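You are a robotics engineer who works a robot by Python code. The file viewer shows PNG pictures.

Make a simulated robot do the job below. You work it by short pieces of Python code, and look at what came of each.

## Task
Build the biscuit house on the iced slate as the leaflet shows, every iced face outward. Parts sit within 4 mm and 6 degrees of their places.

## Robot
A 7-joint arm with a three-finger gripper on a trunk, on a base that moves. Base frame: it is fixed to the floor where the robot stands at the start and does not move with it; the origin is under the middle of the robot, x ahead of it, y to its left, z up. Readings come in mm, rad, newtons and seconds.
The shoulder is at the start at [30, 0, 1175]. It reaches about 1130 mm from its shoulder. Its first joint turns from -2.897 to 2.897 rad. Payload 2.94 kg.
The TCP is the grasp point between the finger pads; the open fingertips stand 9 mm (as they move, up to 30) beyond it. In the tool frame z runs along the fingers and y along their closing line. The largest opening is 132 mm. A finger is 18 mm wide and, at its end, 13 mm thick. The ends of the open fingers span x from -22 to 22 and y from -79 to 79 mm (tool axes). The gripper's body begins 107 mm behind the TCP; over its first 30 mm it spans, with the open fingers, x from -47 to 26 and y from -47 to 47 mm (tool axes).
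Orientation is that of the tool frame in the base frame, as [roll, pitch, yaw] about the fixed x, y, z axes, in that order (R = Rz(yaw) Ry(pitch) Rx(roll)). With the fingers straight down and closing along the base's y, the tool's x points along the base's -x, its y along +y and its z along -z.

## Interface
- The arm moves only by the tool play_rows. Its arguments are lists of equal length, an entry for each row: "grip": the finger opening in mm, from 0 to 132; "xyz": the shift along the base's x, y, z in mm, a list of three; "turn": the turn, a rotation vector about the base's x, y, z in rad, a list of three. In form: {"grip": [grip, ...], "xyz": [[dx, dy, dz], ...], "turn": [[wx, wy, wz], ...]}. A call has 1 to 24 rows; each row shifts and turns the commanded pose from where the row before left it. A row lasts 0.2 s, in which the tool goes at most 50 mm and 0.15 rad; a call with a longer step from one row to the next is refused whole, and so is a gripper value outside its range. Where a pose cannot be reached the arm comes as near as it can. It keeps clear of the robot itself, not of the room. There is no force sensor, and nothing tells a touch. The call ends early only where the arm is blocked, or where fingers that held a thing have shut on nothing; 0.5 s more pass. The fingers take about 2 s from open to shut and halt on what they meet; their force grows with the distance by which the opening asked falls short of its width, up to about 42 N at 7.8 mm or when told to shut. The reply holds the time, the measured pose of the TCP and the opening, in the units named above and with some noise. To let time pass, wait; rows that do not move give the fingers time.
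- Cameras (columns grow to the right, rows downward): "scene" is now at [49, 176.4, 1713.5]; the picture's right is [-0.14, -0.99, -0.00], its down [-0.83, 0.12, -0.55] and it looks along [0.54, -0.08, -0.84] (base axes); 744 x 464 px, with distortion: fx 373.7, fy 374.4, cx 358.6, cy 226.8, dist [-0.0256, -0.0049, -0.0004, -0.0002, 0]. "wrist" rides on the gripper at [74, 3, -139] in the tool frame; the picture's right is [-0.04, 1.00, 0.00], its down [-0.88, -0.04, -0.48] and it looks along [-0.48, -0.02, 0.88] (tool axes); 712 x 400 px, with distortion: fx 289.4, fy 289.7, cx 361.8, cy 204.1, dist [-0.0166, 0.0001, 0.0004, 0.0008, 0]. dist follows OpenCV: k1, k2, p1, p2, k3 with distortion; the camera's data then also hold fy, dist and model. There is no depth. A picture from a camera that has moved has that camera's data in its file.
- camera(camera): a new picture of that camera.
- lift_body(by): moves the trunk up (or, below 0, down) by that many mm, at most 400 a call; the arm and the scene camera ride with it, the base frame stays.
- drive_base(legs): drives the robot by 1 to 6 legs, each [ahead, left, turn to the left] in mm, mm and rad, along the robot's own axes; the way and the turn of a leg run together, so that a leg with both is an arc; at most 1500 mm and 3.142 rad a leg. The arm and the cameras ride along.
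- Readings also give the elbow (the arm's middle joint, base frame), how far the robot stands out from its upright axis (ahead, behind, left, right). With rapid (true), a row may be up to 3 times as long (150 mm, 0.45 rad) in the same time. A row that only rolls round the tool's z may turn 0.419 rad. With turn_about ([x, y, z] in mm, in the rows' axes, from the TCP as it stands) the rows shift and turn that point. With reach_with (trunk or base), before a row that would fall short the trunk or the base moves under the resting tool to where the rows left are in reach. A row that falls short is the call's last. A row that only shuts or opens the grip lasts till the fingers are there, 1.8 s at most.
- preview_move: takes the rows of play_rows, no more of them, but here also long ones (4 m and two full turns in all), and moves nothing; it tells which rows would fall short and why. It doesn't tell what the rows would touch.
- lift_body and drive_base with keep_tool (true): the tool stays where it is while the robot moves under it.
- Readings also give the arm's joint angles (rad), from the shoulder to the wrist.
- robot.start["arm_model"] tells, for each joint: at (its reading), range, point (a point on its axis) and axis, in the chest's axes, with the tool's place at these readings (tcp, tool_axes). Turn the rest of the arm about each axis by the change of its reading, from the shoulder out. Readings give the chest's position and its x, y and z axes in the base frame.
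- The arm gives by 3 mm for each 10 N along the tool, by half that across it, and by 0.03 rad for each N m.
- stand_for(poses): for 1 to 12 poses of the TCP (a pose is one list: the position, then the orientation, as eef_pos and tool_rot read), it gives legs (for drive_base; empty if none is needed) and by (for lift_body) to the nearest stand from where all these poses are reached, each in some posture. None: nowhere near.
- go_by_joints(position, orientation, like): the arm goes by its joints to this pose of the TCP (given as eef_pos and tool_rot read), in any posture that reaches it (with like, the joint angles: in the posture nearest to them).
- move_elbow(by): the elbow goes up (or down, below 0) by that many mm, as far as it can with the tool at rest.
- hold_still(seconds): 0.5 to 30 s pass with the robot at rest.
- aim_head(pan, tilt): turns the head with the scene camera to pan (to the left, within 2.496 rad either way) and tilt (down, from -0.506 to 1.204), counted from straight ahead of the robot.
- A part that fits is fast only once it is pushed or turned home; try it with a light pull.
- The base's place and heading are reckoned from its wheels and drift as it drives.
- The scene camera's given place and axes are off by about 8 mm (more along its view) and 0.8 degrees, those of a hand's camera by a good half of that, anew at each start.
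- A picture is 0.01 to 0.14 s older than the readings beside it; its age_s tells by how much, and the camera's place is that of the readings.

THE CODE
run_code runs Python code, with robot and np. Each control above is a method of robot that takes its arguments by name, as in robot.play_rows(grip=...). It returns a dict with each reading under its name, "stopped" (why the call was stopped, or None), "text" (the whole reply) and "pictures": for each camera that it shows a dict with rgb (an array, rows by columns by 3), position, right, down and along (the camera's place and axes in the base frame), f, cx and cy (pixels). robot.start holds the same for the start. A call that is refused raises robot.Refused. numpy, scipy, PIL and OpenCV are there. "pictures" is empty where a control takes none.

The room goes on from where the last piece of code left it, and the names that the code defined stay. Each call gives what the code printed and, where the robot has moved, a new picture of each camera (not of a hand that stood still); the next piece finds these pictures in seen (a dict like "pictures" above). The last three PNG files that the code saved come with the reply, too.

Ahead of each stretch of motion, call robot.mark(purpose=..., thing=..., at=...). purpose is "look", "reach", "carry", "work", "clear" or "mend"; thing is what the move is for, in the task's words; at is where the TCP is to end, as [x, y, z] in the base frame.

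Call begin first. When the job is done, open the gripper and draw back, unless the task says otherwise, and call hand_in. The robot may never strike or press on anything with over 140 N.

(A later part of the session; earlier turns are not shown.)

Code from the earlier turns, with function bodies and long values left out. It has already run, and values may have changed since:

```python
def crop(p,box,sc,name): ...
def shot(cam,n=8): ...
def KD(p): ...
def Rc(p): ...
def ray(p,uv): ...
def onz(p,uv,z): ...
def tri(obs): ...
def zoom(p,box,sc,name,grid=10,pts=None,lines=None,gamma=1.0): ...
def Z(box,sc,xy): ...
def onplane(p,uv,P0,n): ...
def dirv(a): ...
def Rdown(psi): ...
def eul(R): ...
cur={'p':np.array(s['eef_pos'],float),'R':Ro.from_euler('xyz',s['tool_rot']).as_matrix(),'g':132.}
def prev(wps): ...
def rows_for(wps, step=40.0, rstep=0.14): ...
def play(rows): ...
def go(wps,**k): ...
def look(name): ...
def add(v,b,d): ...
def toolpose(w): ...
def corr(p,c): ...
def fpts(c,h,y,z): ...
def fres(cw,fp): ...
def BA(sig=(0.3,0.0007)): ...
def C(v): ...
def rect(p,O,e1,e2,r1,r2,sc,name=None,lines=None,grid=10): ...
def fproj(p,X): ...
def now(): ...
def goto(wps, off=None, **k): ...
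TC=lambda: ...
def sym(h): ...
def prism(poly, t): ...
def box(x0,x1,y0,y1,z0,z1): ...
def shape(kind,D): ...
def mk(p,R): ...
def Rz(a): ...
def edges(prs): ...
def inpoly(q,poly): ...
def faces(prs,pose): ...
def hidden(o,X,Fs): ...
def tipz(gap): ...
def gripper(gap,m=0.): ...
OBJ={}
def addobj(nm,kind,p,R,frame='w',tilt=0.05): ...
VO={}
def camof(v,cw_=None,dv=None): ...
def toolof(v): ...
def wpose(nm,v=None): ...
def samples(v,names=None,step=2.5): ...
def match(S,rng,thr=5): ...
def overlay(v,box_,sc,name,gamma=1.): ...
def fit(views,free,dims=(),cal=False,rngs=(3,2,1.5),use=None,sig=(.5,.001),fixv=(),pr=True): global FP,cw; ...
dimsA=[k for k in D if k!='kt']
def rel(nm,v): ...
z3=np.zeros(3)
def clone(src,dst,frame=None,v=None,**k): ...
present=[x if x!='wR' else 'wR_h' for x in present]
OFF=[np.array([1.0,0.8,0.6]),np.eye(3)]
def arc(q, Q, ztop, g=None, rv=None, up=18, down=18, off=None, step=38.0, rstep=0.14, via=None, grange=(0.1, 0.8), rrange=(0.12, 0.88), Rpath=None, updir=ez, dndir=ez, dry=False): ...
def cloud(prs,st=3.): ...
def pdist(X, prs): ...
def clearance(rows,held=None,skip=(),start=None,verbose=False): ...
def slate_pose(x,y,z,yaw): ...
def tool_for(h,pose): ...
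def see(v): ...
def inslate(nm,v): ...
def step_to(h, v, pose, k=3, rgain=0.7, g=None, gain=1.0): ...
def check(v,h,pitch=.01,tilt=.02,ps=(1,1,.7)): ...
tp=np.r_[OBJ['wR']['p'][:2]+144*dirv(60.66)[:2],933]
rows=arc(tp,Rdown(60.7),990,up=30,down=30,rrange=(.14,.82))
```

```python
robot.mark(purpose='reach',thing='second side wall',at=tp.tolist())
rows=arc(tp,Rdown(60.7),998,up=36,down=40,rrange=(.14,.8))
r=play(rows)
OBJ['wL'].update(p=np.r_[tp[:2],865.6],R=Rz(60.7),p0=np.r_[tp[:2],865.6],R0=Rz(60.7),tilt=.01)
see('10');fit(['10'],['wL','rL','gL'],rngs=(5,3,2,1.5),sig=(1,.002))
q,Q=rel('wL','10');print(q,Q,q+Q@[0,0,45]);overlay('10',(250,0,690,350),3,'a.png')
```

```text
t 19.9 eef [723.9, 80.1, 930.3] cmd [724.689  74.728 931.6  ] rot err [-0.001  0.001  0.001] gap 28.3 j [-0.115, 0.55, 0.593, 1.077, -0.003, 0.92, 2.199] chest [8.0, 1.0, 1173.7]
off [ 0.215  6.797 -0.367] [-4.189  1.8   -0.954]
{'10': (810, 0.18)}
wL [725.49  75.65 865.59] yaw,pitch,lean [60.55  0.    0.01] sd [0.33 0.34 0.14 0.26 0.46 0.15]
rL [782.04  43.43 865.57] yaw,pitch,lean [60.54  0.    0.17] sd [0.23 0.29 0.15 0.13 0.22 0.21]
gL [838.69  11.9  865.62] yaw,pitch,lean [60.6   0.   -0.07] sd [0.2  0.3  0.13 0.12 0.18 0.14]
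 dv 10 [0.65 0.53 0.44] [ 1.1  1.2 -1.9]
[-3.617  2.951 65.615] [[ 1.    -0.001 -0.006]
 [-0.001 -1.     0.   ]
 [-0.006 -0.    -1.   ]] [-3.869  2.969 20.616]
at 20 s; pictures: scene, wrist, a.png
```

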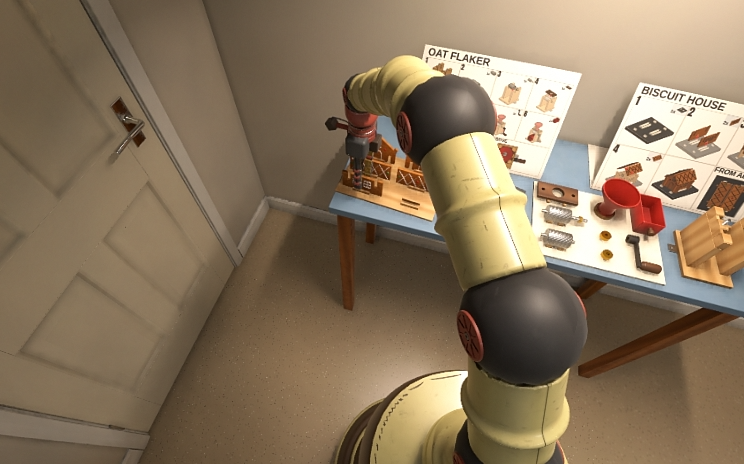

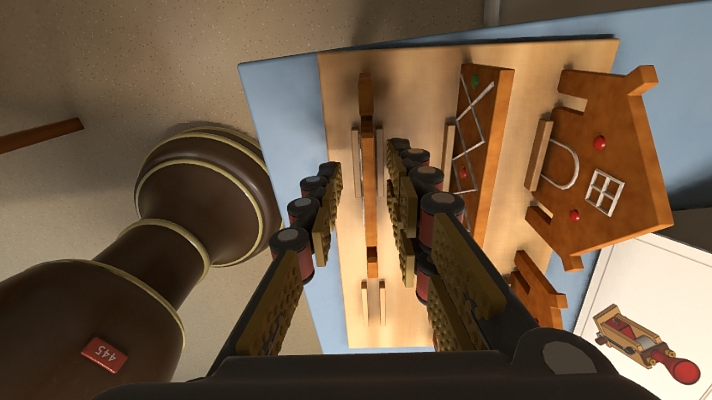

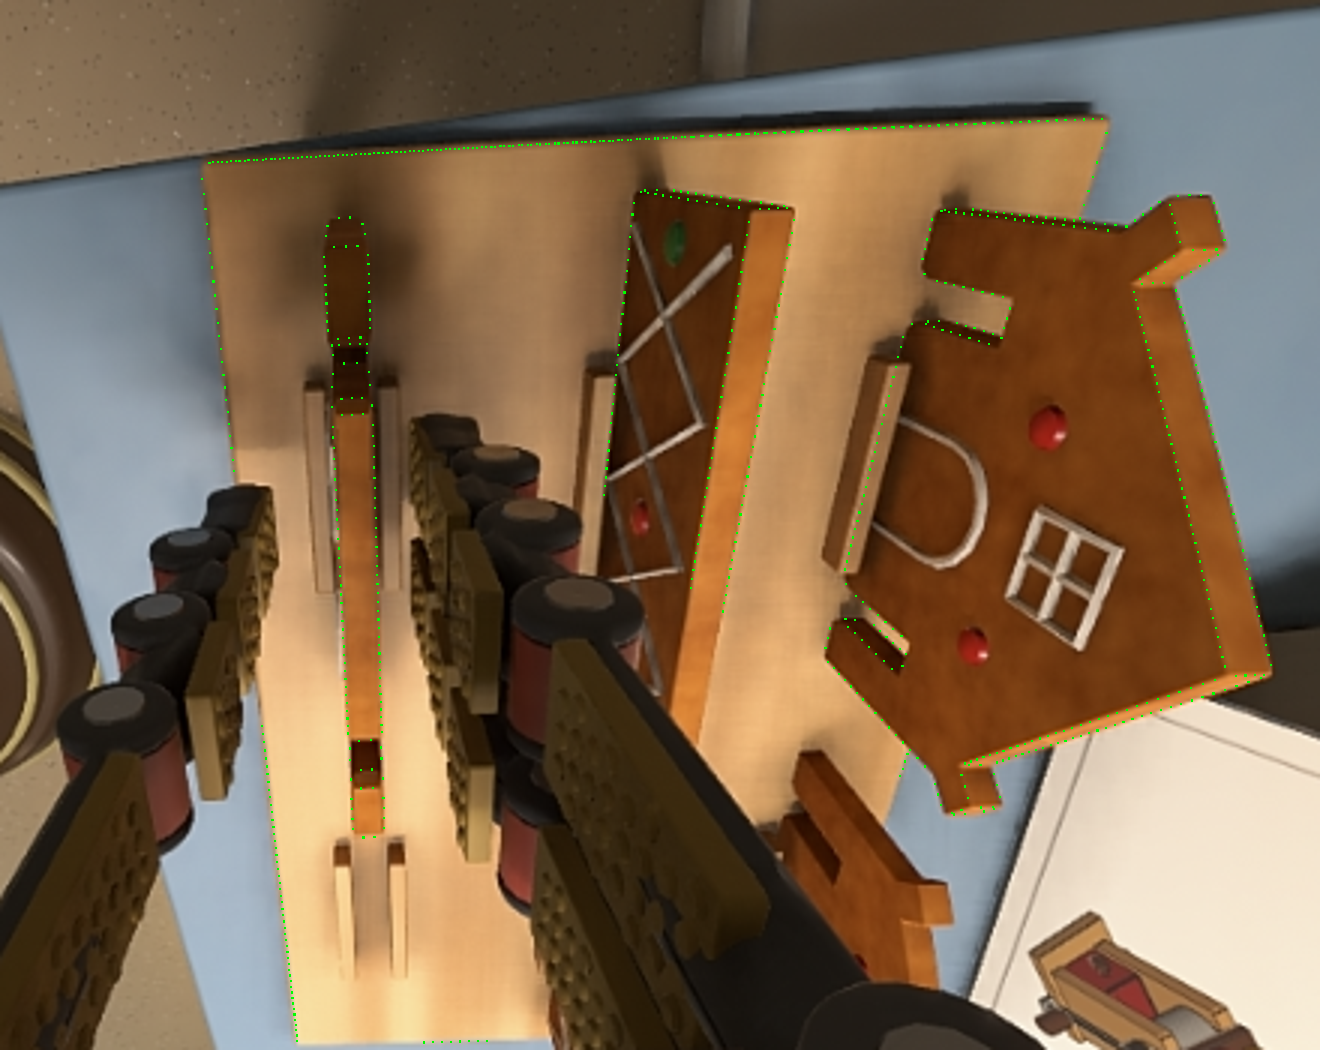

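```python
fit(['0','1','2','3','5','9','10'],['slate','rack','wR','wL','rR','rL','gR','gL','wR_h','W1'],dims=dimsA,cal=True,rngs=(2,1.5,1.5),sig=(.6,.0012))
q,Q=rel('wL','10');c=q+Q@[0,0,45];print(c)
p,R=toolof('10')
r=play([(20,R@[c[0],c[1],0]*.9,z3),(14,z3,z3)])
see('11');fit(['11'],[],sig=(1,.002));q,Q=rel('wL','11');c=q+Q@[0,0,45];print(c,Q)
```

```text
{'0': (214, 0.12), '1': (781, 0.11), '2': (781, 0.16), '3': (926, 0.14), '5': (1328, 0.15), '9': (1441, 0.16), '10': (799, 0.17)}
slate [ 639.42 -274.11  870.8 ] yaw,pitch,lean [-37.98  -0.     0.  ] sd [0.34 0.32 0.63 0.01 0.01 0.11]
rack [746.63 -18.74 865.74] yaw,pitch,lean [60.66 -0.    0.  ] sd [0.36 0.37 0.61 0.01 0.01 0.1 ]
wR [654.81 -49.12 865.76] yaw,pitch,lean [60.73 -0.    0.06] sd [0.35 0.32 0.62 0.18 0.31 0.17]
wL [725.5   76.46 865.69] yaw,pitch,lean [60.63 -0.    0.1 ] sd [0.44 0.45 0.62 0.24 0.42 0.16]
rR [712.45 -80.35 865.77] yaw,pitch,lean [60.59  0.    0.01] sd [0.35 0.37 0.62 0.09 0.14 0.12]
rL [782.29  44.15 865.76] yaw,pitch,lean [60.62 -0.    0.16] sd [0.42 0.45 0.63 0.15 0.25 0.21]
gR [ 768.65 -112.98  865.94] yaw,pitch,lean [60.6  -0.   -0.31] sd [0.36 0.29 0.62 0.07 0.12 0.12]
gL [839.05  12.64 865.92] yaw,pitch,lean [60.65  0.   -0.13] sd [0.44 0.39 0.62 0.11 0.16 0.16]
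wR_h [-1.41 -0.26 67.77] yaw,pitch,lean [-179.97   -0.15  179.71] sd [0.33 0.36 0.45 0.61 0.27 0.17]
W1 [ 663.43 -244.    870.85] yaw,pitch,lean [-38.    -0.     0.02] sd [0.4  0.4  0.63 0.44 0.34 0.15]
 dv 0 [-0.06  0.23 -0.07] [ 0.7  0.1 -0.5]
 dv 1 [0.09 0.44 0.39] [ 0.3  0.2 -0.9]
 dv 2 [0.31 0.5  0.36] [ 0.3 -1.4  1.1]
 dv 3 [ 0.39 -0.39 -0.61] [-0.4 -0.4  0.1]
 dv 5 [-0.81 -0.08  0.05] [-0.8  0.4 -0.1]
 dv 9 [0.71 0.29 0.13] [-0.4  0.9  0. ]
 dv 10 [0.11 0.01 0.04] [ 0.5 -0.  -0.4]
{'t': 6.81, 'wl': 60.01, 'wh': 60.72, 'ws': 40.06, 'sw': 4.53, 'sc': 6.28, 'sd': 29.16, 'gw': 56.02, 'gs': 38.0, 'ga': 97.88, 'gn': 48.76, 'ge': 8.98, 'gf': 9.42, 'gsd': 31.29, 'rl': 62.62, 'rh': 59.14, 'sl': 84.98, 'sb': 84.92, 'st': 12.06, 'ih': 7.55, 'il': 29.75, 'ii': 4.01, 'io': 10.76, 'pi': 60.76, 'po': 68.72, 'pw': 8.0, 'kl': 144.28, 'kw': 94.31}
cw [0.219 3.975 2.179] [-3.709  6.72  -1.703] [ 12.884   8.819  65.891   8.053  67.032 -15.8    20.146  29.734] sd [0.151 0.316 0.604 0.139 0.158 0.154]
[-3.912  2.951 20.568]
t 21.3 eef [724.5, 74.6, 931.2] cmd [725.276  70.357 931.62 ] rot err [-0.003  0.002  0.001] gap 14.0 j [-0.106, 0.548, 0.593, 1.077, -0.003, 0.918, 2.19] chest [7.9, 0.8, 1173.7]
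off [-1.553  3.522 -0.726] [-5.505  1.221 -1.922]
{'11': (932, 0.27)}
 dv 11 [ 0.58 -1.33 -0.51] [ 3.1 -1.6  0.8]
[ 2.353 -0.557 20.212] [[ 1.     0.001 -0.009]
 [ 0.001 -1.     0.004]
 [-0.009 -0.004 -1.   ]]
at 21 s; pictures: scene, wrist
```

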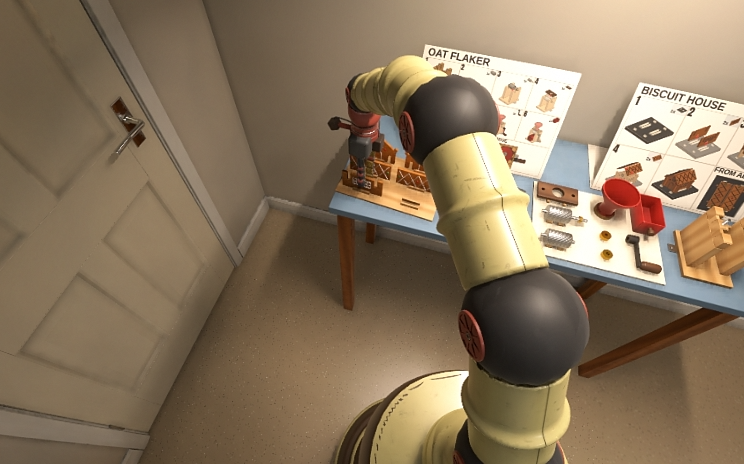

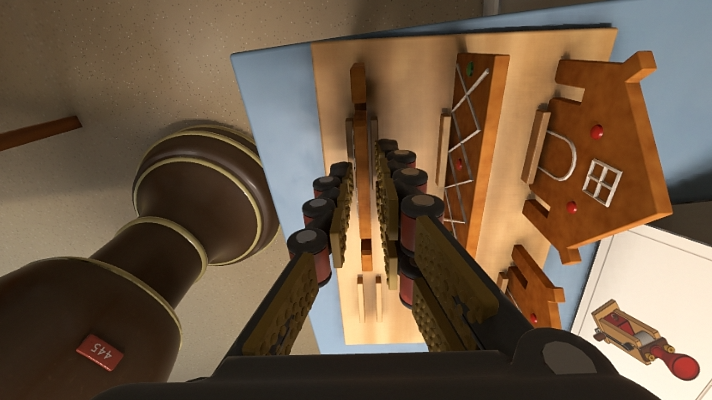

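```python
r=play([(3,z3,z3),(3,z3,z3)])
see('12');VO['12'].remove('wL');fit(['12'],[],sig=(1,.002));VO['12'].append('wL')
clone('wL','wL_h','t','12',ps=[1,3,.5],pitch=.003,tilt=.01)
present=[x if x!='wL' else 'wL_h' for x in present];VO['12']=list(present)
fit(['12'],['wL_h'],sig=(1,.002));overlay('12',(280,20,680,290),3,'a.png',gamma=.7)
OFF[0]=np.array([0.3,1.0,1.0])
tp,tR=tool_for('wL_h',slate_pose(0,-38,15,180));print(tp,tR)
rows=arc(tp,tR,1025,down=25);clearance(rows,'wL_h')
```

```text
t 22.5 eef [724.5, 74.9, 931.3] cmd [725.276  70.357 931.62 ] rot err [-0.007  0.003  0.001] gap 6.9 j [-0.106, 0.55, 0.592, 1.075, -0.005, 0.922, 2.192] chest [8.0, 0.9, 1173.7]
off [-0.072  4.153 -0.487] [-6.297  3.49  -0.388]
{'12': (778, 0.36)}
 dv 12 [-0.08 -0.39  0.54] [ 5.  -1.6  1.1]
{'12': (875, 0.35)}
wL_h [ 2.88 -0.2  65.34] yaw,pitch,lean [   0.08    0.76 -179.59] sd [0.33 0.36 0.41 0.61 0.29 0.15]
 dv 12 [-0.07 -0.39  0.56] [ 5.1 -1.6  1.2]
[ 617.468 -305.507  951.17 ] [[-0.789  0.614  0.015]
 [ 0.614  0.789 -0.002]
 [-0.013  0.007 -1.   ]]
16 rows; clearances {('hand', 'rL'): (36.3, 0), ('held', 'rack'): (5.2, 0), ('held', 'rR'): (35.1, 6), ('held', 'W1'): (28.8, 10), ('held', 'slate'): (7.5, 15)}
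at 23 s; pictures: scene, wrist, a.png
```

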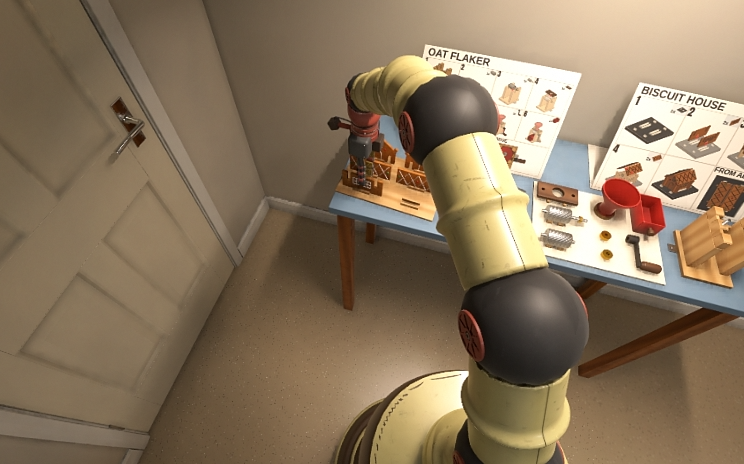

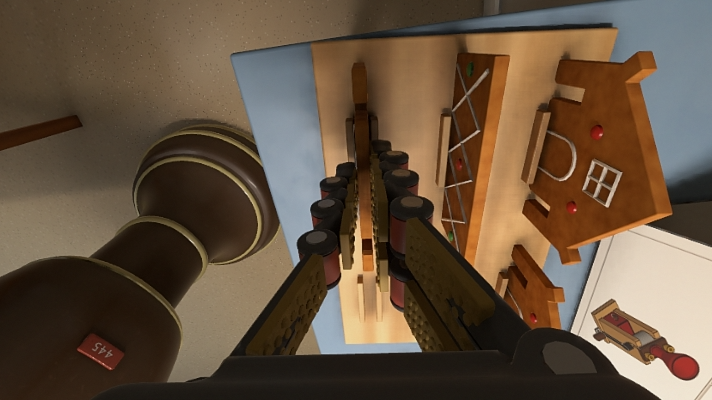

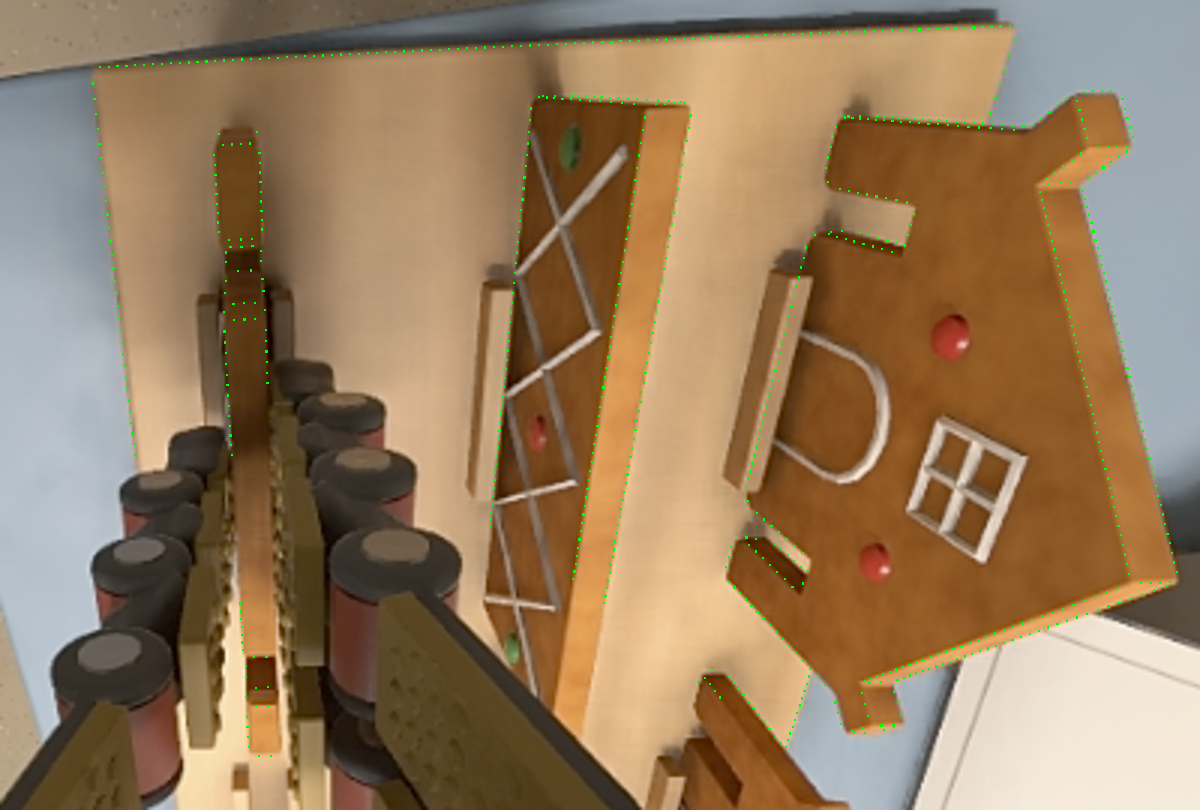

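```python
VO['12'].remove('wL_h')
fit(['0','1','2','3','5','9','10','11','12'],['slate','rack','wR','wL','rR','rL','gR','gL','wR_h','W1'],dims=dimsA,cal=True,rngs=(3,2,1.5),sig=(.6,.0012))
clone('wL','wL_h','t','12',ps=[1,3,.5],pitch=.003,tilt=.01);VO['12']=list(present)
fit(['12'],['wL_h'],sig=(1,.002))
tp,tR=tool_for('wL_h',slate_pose(0,-38,16,180));print(tp,tR)
robot.mark(purpose='carry',thing='second side wall',at=(tp-[0,0,15]).tolist())
r=play(arc(tp,tR,1025,down=25)+[(3,z3,z3)])
see('13');check('13','wL_h');overlay('13',(250,10,610,340),4,'a.png')
```

```text
{'0': (214, 0.12), '1': (769, 0.11), '2': (784, 0.18), '3': (934, 0.14), '5': (1329, 0.16), '9': (1438, 0.17), '10': (806, 0.18), '11': (933, 0.17), '12': (784, 0.16)}
slate [ 639.23 -274.05  871.1 ] yaw,pitch,lean [-37.96  -0.     0.  ] sd [0.32 0.32 0.61 0.01 0.01 0.1 ]
rack [746.66 -18.29 865.66] yaw,pitch,lean [60.69 -0.   -0.  ] sd [0.26 0.26 0.58 0.01 0.01 0.09]
wR [654.61 -49.2  865.68] yaw,pitch,lean [60.72 -0.    0.05] sd [0.31 0.29 0.59 0.19 0.32 0.17]
wL [725.36  76.49 865.6 ] yaw,pitch,lean [60.6 -0.   0.2] sd [0.34 0.35 0.59 0.2  0.34 0.13]
rR [711.14 -82.66 865.69] yaw,pitch,lean [60.53  0.   -0.22] sd [0.36 0.49 0.6  0.09 0.14 0.12]
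rL [783.37  46.23 865.66] yaw,pitch,lean [60.64 -0.    0.04] sd [0.39 0.54 0.6  0.12 0.2  0.13]
gR [ 768.33 -112.94  866.03] yaw,pitch,lean [60.63 -0.01 -0.3 ] sd [0.28 0.25 0.59 0.06 0.11 0.12]
gL [838.78  12.63 865.9 ] yaw,pitch,lean [60.68  0.02 -0.08] sd [0.33 0.3  0.59 0.08 0.11 0.12]
wR_h [-1.18 -0.25 67.68] yaw,pitch,lean [-179.99   -0.13  179.7 ] sd [0.32 0.36 0.45 0.61 0.27 0.17]
W1 [ 663.12 -243.88  871.15] yaw,pitch,lean [-37.98  -0.     0.02] sd [0.37 0.4  0.61 0.44 0.35 0.15]
 dv 0 [-0.01  0.16  0.01] [ 0.4  0.1 -0.4]
 dv 1 [0.17 0.37 0.48] [ 0.   0.3 -0.7]
 dv 2 [0.4  0.42 0.3 ] [ 0.5 -1.7  0.8]
 dv 3 [ 0.48 -0.35 -0.63] [-0.3 -0.7 -0. ]
 dv 5 [-0.89  0.01 -0.06] [-1.4  0.5  0.1]
 dv 9 [0.59 0.4  0.01] [-0.9  0.8  0.2]
 dv 10 [0.16 0.22 0.26] [ 0.3  0.5 -0.9]
 dv 11 [ 0.62 -0.71 -0.48] [ 0.4 -0.5  0.9]
 dv 12 [-0.2   0.21  0.19] [ 1.  -0.  -0.2]
{'t': 6.81, 'wl': 59.89, 'wh': 60.88, 'ws': 39.99, 'sw': 4.55, 'sc': 6.28, 'sd': 29.3, 'gw': 55.94, 'gs': 37.95, 'ga': 97.94, 'gn': 48.72, 'ge': 8.98, 'gf': 9.35, 'gsd': 31.47, 'rl': 60.13, 'rh': 59.51, 'sl': 84.92, 'sb': 84.85, 'st': 12.11, 'ih': 7.56, 'il': 29.75, 'ii': 4.01, 'io': 10.74, 'pi': 60.73, 'po': 68.66, 'pw': 7.99, 'kl': 144.69, 'kw': 94.4}
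cw [0.212 3.718 2.08 ] [-2.719  6.635 -1.487] [ 12.914   8.839  66.012   8.291  67.184 -15.553  20.178  29.963] sd [0.139 0.299 0.595 0.117 0.143 0.148]
{'12': (879, 0.17)}
wL_h [ 2.57 -0.32 65.72] yaw,pitch,lean [   0.06    0.52 -179.48] sd [0.31 0.34 0.4  0.57 0.29 0.15]
 dv 12 [-0.22  0.17  0.2 ] [ 1.2 -0.1 -0.3]
[ 617.241 -305.439  952.847] [[-0.789  0.614  0.013]
 [ 0.614  0.789  0.001]
 [-0.009  0.009 -1.   ]]
t 27.0 eef [618.1, -303.1, 951.0] cmd [ 616.941 -306.439  951.847] rot err [-0.    -0.001  0.003] gap 6.9 j [0.48, 0.429, 0.62, 1.211, 0.01, 0.866, 0.171] chest [5.6, -1.6, 1173.3]
off [ 1.722  2.779 -0.825] [-0.833 -2.202  2.896]
{'13': (1147, 0.21)}
wL_h13 [ 2.65 -0.44 65.8 ] yaw,pitch,lean [   0.06    0.48 -179.46] sd [0.42 0.34 0.42 0.58 0.59 0.16]
 dv 13 [ 0.6  -0.18 -0.34] [-1.1 -0.7  0.1]
wL_h13 in slate [ -0.42 -35.04  14.23] [-179.81    0.11   -0.05]
at 27 s; pictures: scene, wrist, a.png
```

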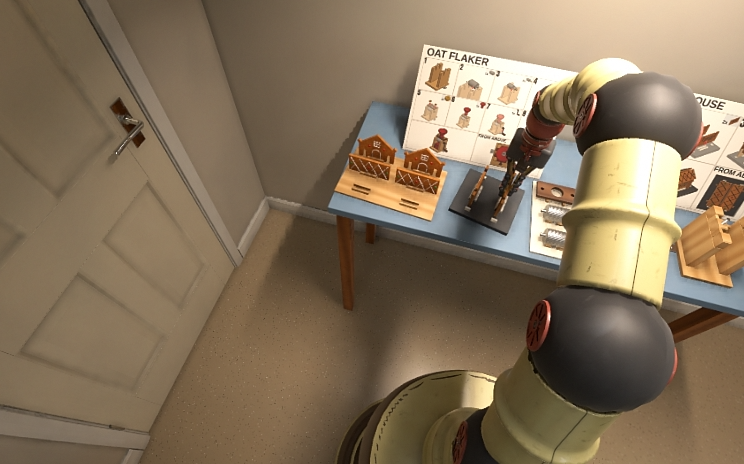

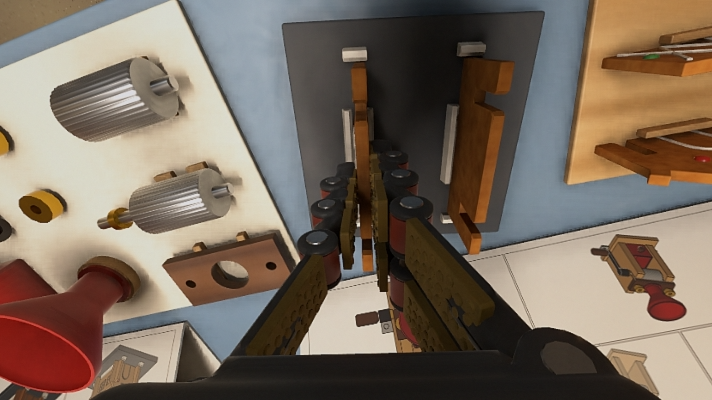

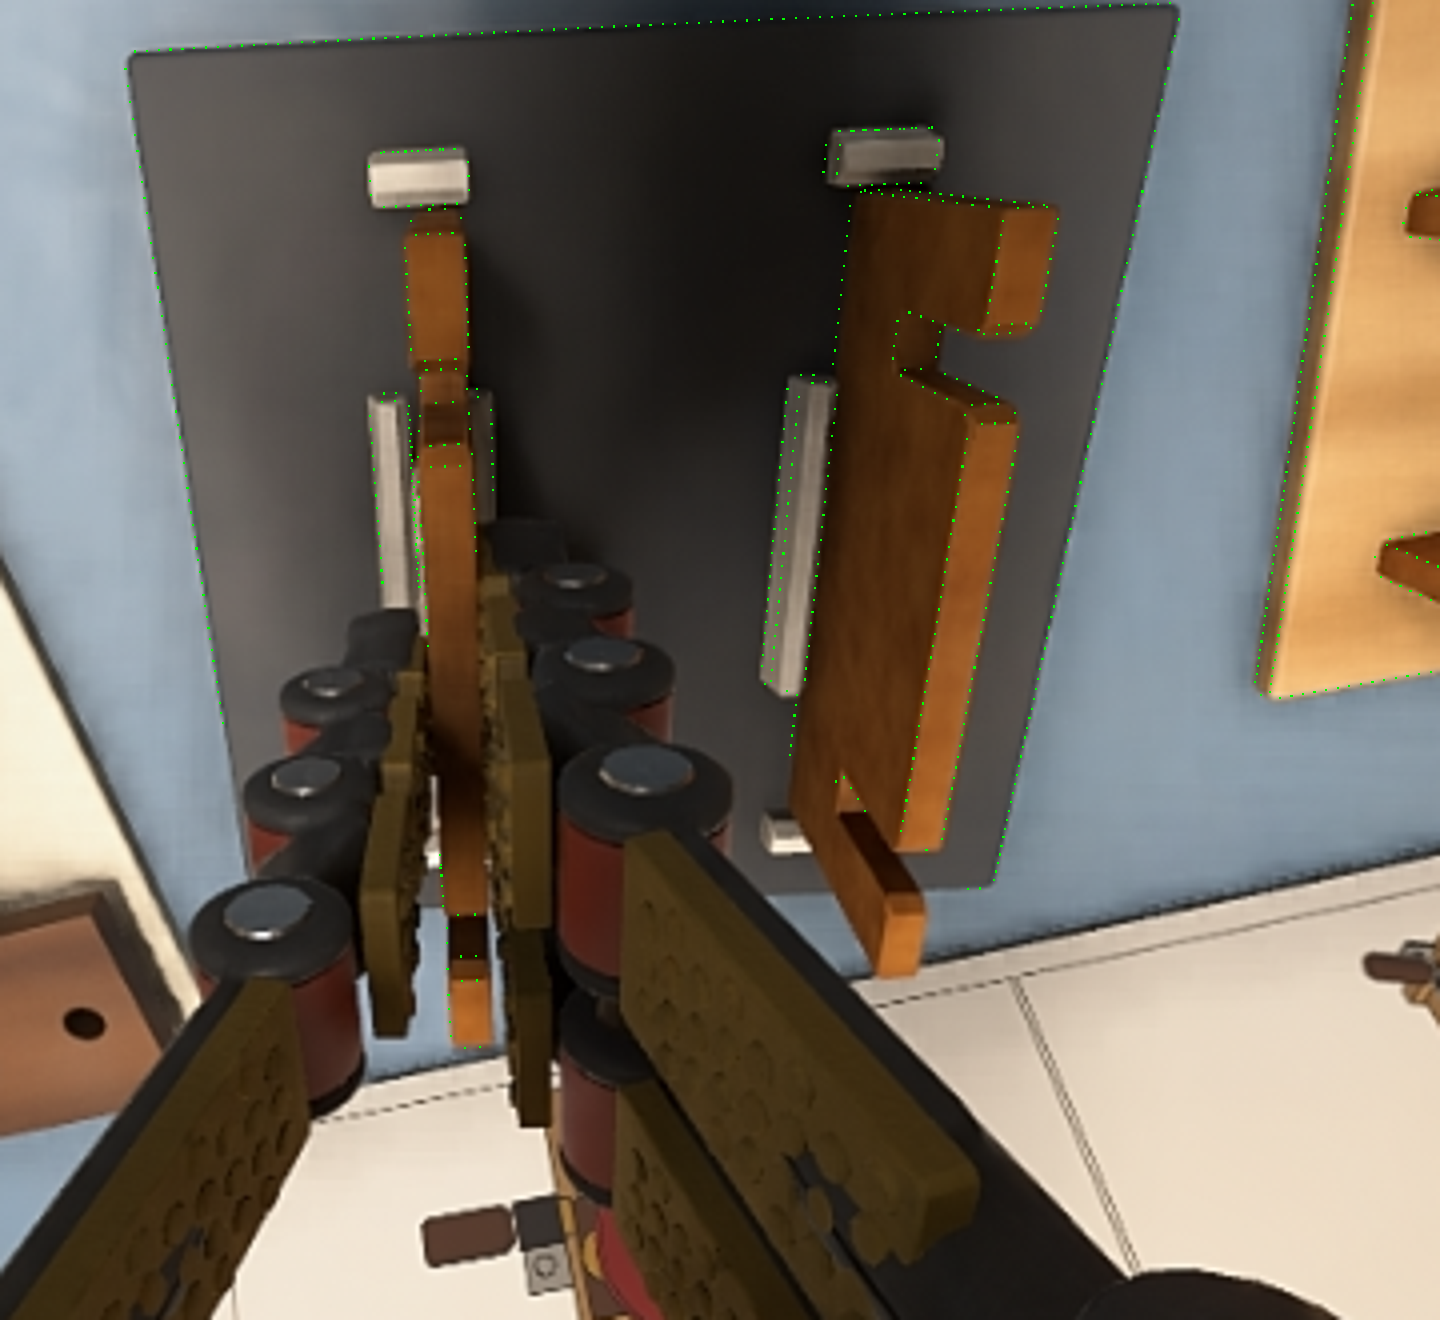

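```python
r=play(step_to('wL_h13','13',slate_pose(0,-38,10.5,180),k=2,gain=.8,rgain=.5))
see('14');q,e=check('14','wL_h')
if abs(q[0])<1.6 and abs(q[1]+38)<1.6:
    r=play(step_to('wL_h14','14',slate_pose(0.1,-38,-1,180),k=4,gain=.8,rgain=.5))
    see('15');q,e=check('15','wL_h');overlay('15',(280,30,520,290),5,'a.png')
```

```text
t 27.8 eef [616.2, -304.8, 948.4] cmd [ 615.813 -308.533  948.113] rot err [-0.    -0.002  0.005] gap 6.9 j [0.485, 0.429, 0.621, 1.213, 0.01, 0.86, 0.166] chest [5.6, -1.6, 1173.3]
off [1.48  5.001 0.27 ] [-0.847 -2.714  4.54 ]
{'14': (1154, 0.21)}
wL_h14 [ 2.68 -0.36 65.77] yaw,pitch,lean [   0.06    0.5  -179.55] sd [0.43 0.33 0.42 0.55 0.6  0.16]
 dv 14 [-1.72  0.58  0.54] [-1.1 -0.8 -0.2]
wL_h14 in slate [ -0.64 -38.04  11.2 ] [-179.82    0.06   -0.14]
t 28.9 eef [616.0, -306.2, 937.2] cmd [ 616.373 -308.833  935.912] rot err [ 0.001 -0.001 -0.002] gap 6.9 j [0.487, 0.445, 0.627, 1.208, 0.01, 0.848, 0.173] chest [5.5, -1.6, 1173.3]
off [0.273 3.293 1.416] [-0.356 -2.844 -2.343]
{'15': (1157, 0.22)}
wL_h15 [ 2.7  -0.35 65.75] yaw,pitch,lean [   0.05    0.51 -179.55] sd [0.42 0.31 0.42 0.53 0.6  0.16]
 dv 15 [-0.28  0.54  0.15] [-2.4 -1.5 -0.8]
wL_h15 in slate [ -0.42 -38.4    0.41] [179.69  -0.06  -0.16]
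at 29 s; pictures: scene, wrist, a.png
```

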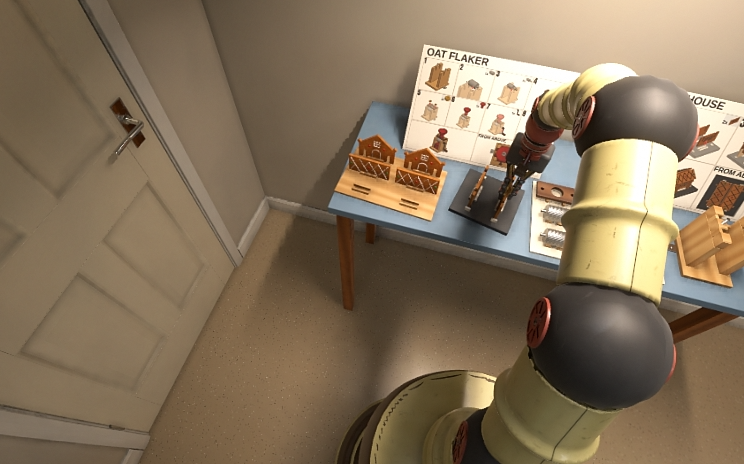

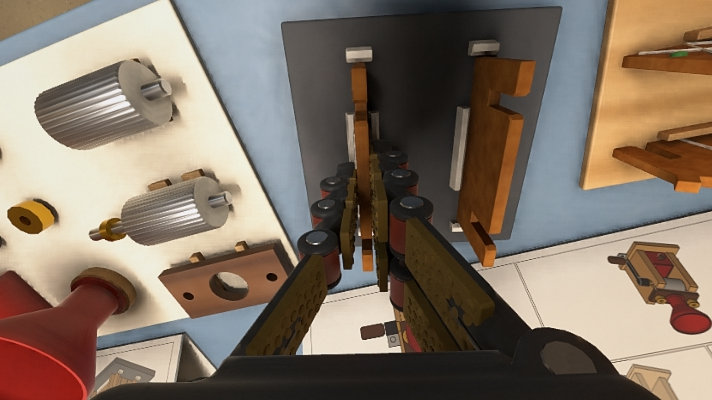

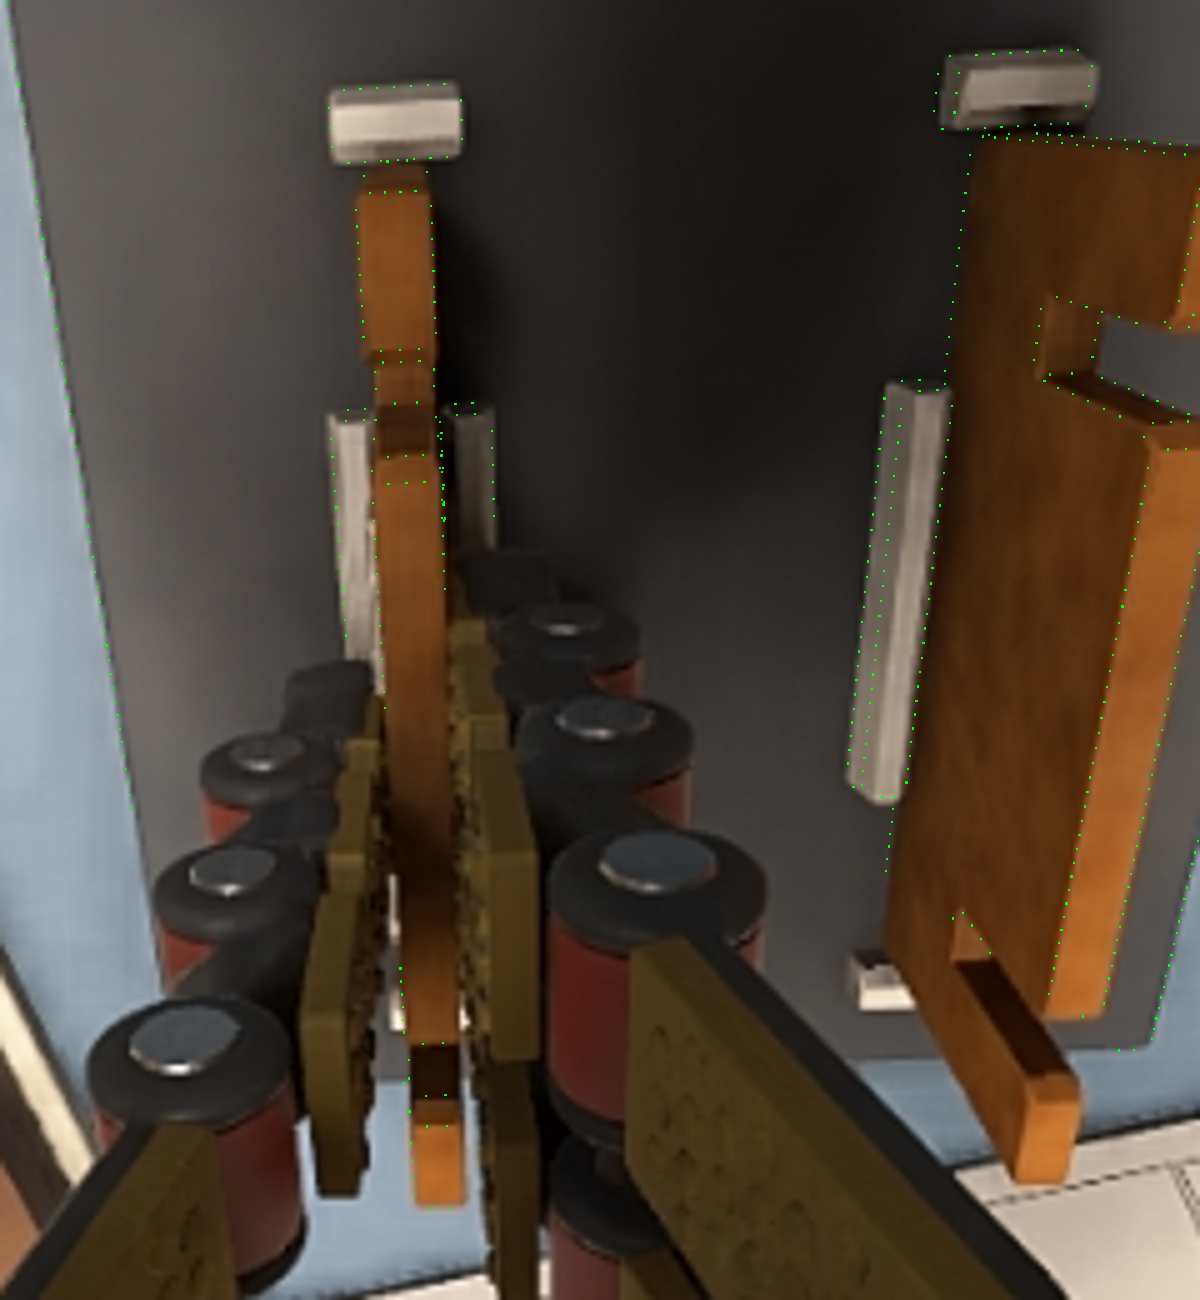

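```python
robot.mark(purpose='clear',thing='second side wall',at=(cur['p']+[0,0,1]).tolist())
r=play([(30,z3,z3)])
present.remove('wL_h');addobj('W2','w',*slate_pose(0,-38,0,180));present.append('W2');OBJ['W2']['on']='slate'
see('16');fit(['16'],['W2'],sig=(1,.002));inslate('W2','16');inslate('W1','16')
OFF[0]=np.array([-0.7,4.2,-0.5])
tp=OBJ['gL']['p']+[0,0,92];print(tp)
rows=arc(tp,Rdown(60.7),1028,up=36,down=40,rrange=(.14,.8));clearance(rows)
```

```text
t 29.8 eef [615.9, -306.4, 936.7] cmd [ 616.373 -308.833  935.912] rot err [ 0.002  0.    -0.001] gap 29.9 j [0.487, 0.436, 0.649, 1.189, 0.012, 0.855, 0.171] chest [5.5, -1.5, 1173.3]
off [0.21  3.145 0.996] [ 0.726 -1.648 -2.306]
{'16': (1188, 0.23)}
W2 [ 615.6  -304.4   871.14] yaw,pitch,lean [141.8    0.    -0.01] sd [0.25 0.3  0.14 0.5  0.39 0.13]
 dv 16 [-0.36  0.66  0.19] [-2.8 -1.7 -0.9]
W2 in slate [  0.04 -38.46   0.04] [179.76   0.    -0.01]
W1 in slate [ 0.27 38.48  0.05] [-0.02 -0.    0.02]
[838.782  12.626 957.898]
17 rows; clearances {('hand', 'slate'): (31.4, 0), ('hand', 'W1'): (37.7, 0), ('hand', 'W2'): (11.5, 1), ('hand', 'gR'): (33.6, 10), ('hand', 'gL'): (11.5, 16), ('hand', 'rL'): (33.4, 16)}
at 30 s; pictures: scene, wrist
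```

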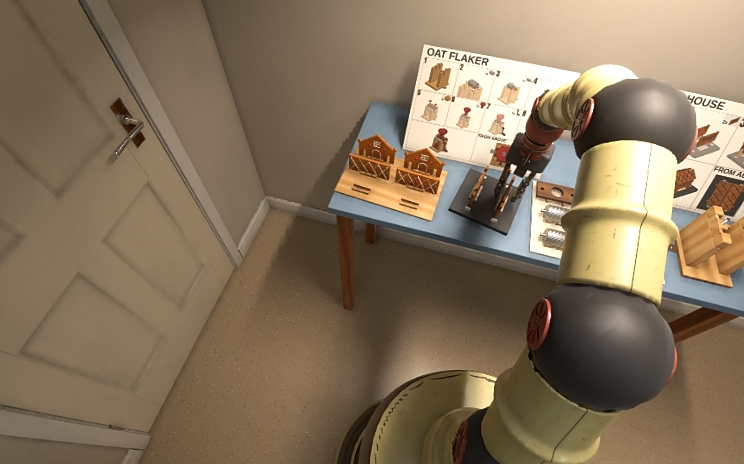

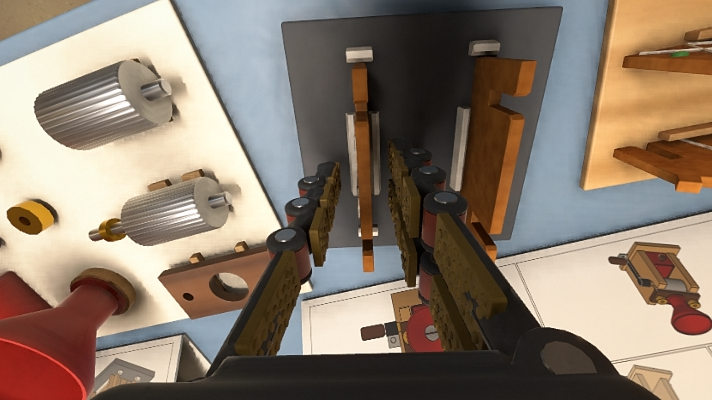

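```python
robot.mark(purpose='reach',thing='far gable',at=tp.tolist())
r=play(rows+[(30,z3,z3)])
see('17');fit(['17'],['gL'],sig=(1,.002))
q,Q=rel('gL','17');c=q+Q@[0,0,72];print(c,Q);overlay('17',(180,0,540,350),4,'a.png',gamma=.8)
```

```text
t 34.4 eef [839.5, 9.4, 959.9] cmd [839.482   8.426 958.398] rot err [0.    0.004 0.003] gap 29.9 j [-0.012, 0.913, 0.328, 0.7, 0.0, 1.197, 2.093] chest [8.2, 1.4, 1173.1]
off [1.02  2.049 2.55 ] [-1.807  3.477  1.144]
{'17': (582, 0.15)}
gL [839.13  12.46 865.69] yaw,pitch,lean [60.55  0.    0.2 ] sd [0.34 0.28 0.15 0.24 0.42 0.22]
 dv 17 [ 1.33 -0.54  1.11] [-1.6  5.2  1.3]
[ 0.947 -2.286 21.93 ] [[ 1.     0.002 -0.001]
 [ 0.002 -1.    -0.004]
 [-0.001  0.004 -1.   ]]
at 34 s; pictures: scene, wrist, a.png
```

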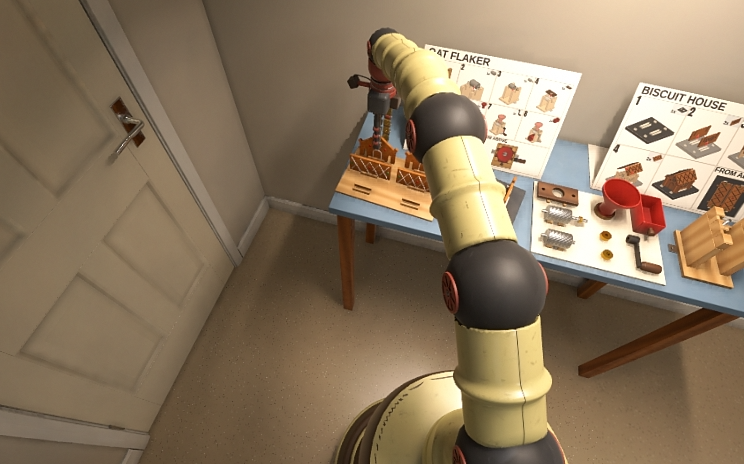

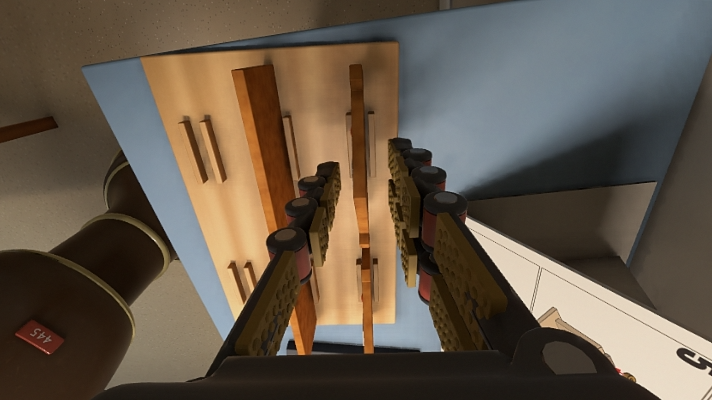

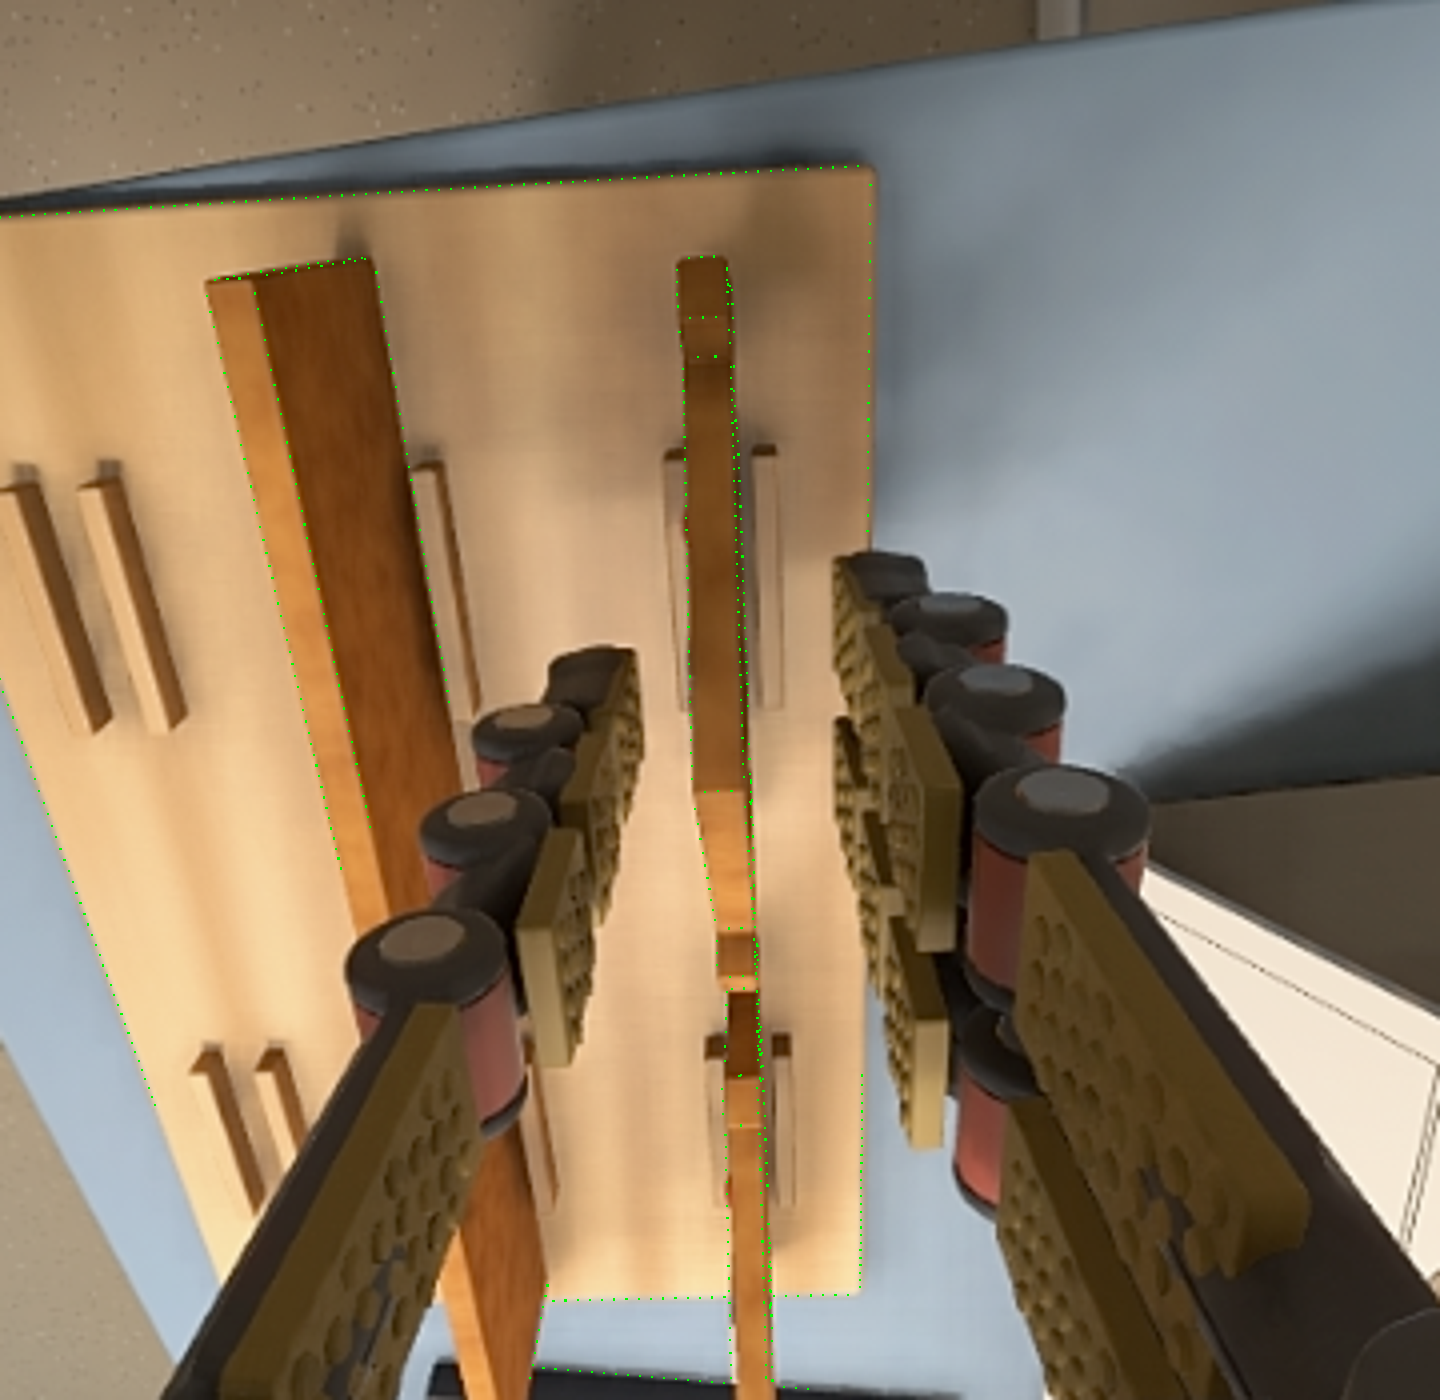

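```python
def grip_it(nm,v,v2,hgt,dz=0.,gain=.75):
    global present
    q,Q=rel(nm,v);c=q+Q@[0,0,hgt];p,R=toolof(v)
    r=play([(22,R@[c[0]*gain,c[1]*gain,dz],z3),(14,z3,z3),(3,z3,z3),(3,z3,z3)])
    see(v2);VO[v2].remove(nm);fit([v2],[],sig=(1,.002));VO[v2].append(nm)
    clone(nm,nm+'_h','t',v2,ps=[1,3,.5],pitch=.003,tilt=.01);print('expected',OBJ[nm+'_h']['p'])
    present=[x if x!=nm else nm+'_h' for x in present];VO[v2]=list(present)
    fit([v2],[nm+'_h'],sig=(1,.002))
grip_it('gL','17','18',72,dz=2.)
overlay('18',(220,20,500,290),4,'a.png',gamma=.8)
OFF[0]=np.array([0.8,2.0,0.5])
tp,tR=tool_for('gL_h',slate_pose(40,0,70,-90));print(tp,tR)
rows=arc(tp,tR,1078,up=25,down=12,rrange=(.2,.92),via=[(735,-110,1078)]);clearance(rows,'gL_h');print(np.sum([a[2] for a in rows],0))
print(robot.preview_move(grip=[3]*len(rows[::2]),xyz=[np.sum([a[1] for a in rows[i:i+2]],0).tolist() for i in range(0,len(rows),2)],turn=[np.sum([a[2] for a in rows[i:i+2]],0).tolist() for i in range(0,len(rows),2)])['text'])
```

```text
t 35.9 eef [837.9, 12.3, 957.7] cmd [838.321   9.889 956.409] rot err [-0.002  0.006 -0.   ] gap 7.2 j [-0.014, 0.913, 0.33, 0.702, -0.002, 1.196, 2.096] chest [8.2, 1.4, 1173.1]
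off [1.673 2.953 1.098] [-2.738  6.02  -1.321]
{'18': (511, 0.15)}
 dv 18 [ 0.85  0.91 -0.08] [-2.   3.1  2.6]
expected [ 0.029 -0.19  92.183]
{'18': (575, 0.16)}
gL_h [-0.2   0.05 91.89] yaw,pitch,lean [  0.06   0.17 179.81] sd [0.26 0.43 0.37 0.6  0.26 0.23]
 dv 18 [ 0.85  0.91 -0.07] [-2.   3.1  2.6]
[ 670.284 -298.88  1032.993] [[-0.614 -0.789  0.004]
 [-0.789  0.614  0.   ]
 [-0.003 -0.003 -1.   ]]
27 rows; clearances {('held', 'rack'): (3.7, 0), ('held', 'gR'): (20.1, 0), ('held', 'W1'): (9.7, 26), ('held', 'W2'): (9.8, 26)}
[-0.007 -0.001  2.992]
every row is in reach
at 36 s; pictures: scene, wrist, a.png
```

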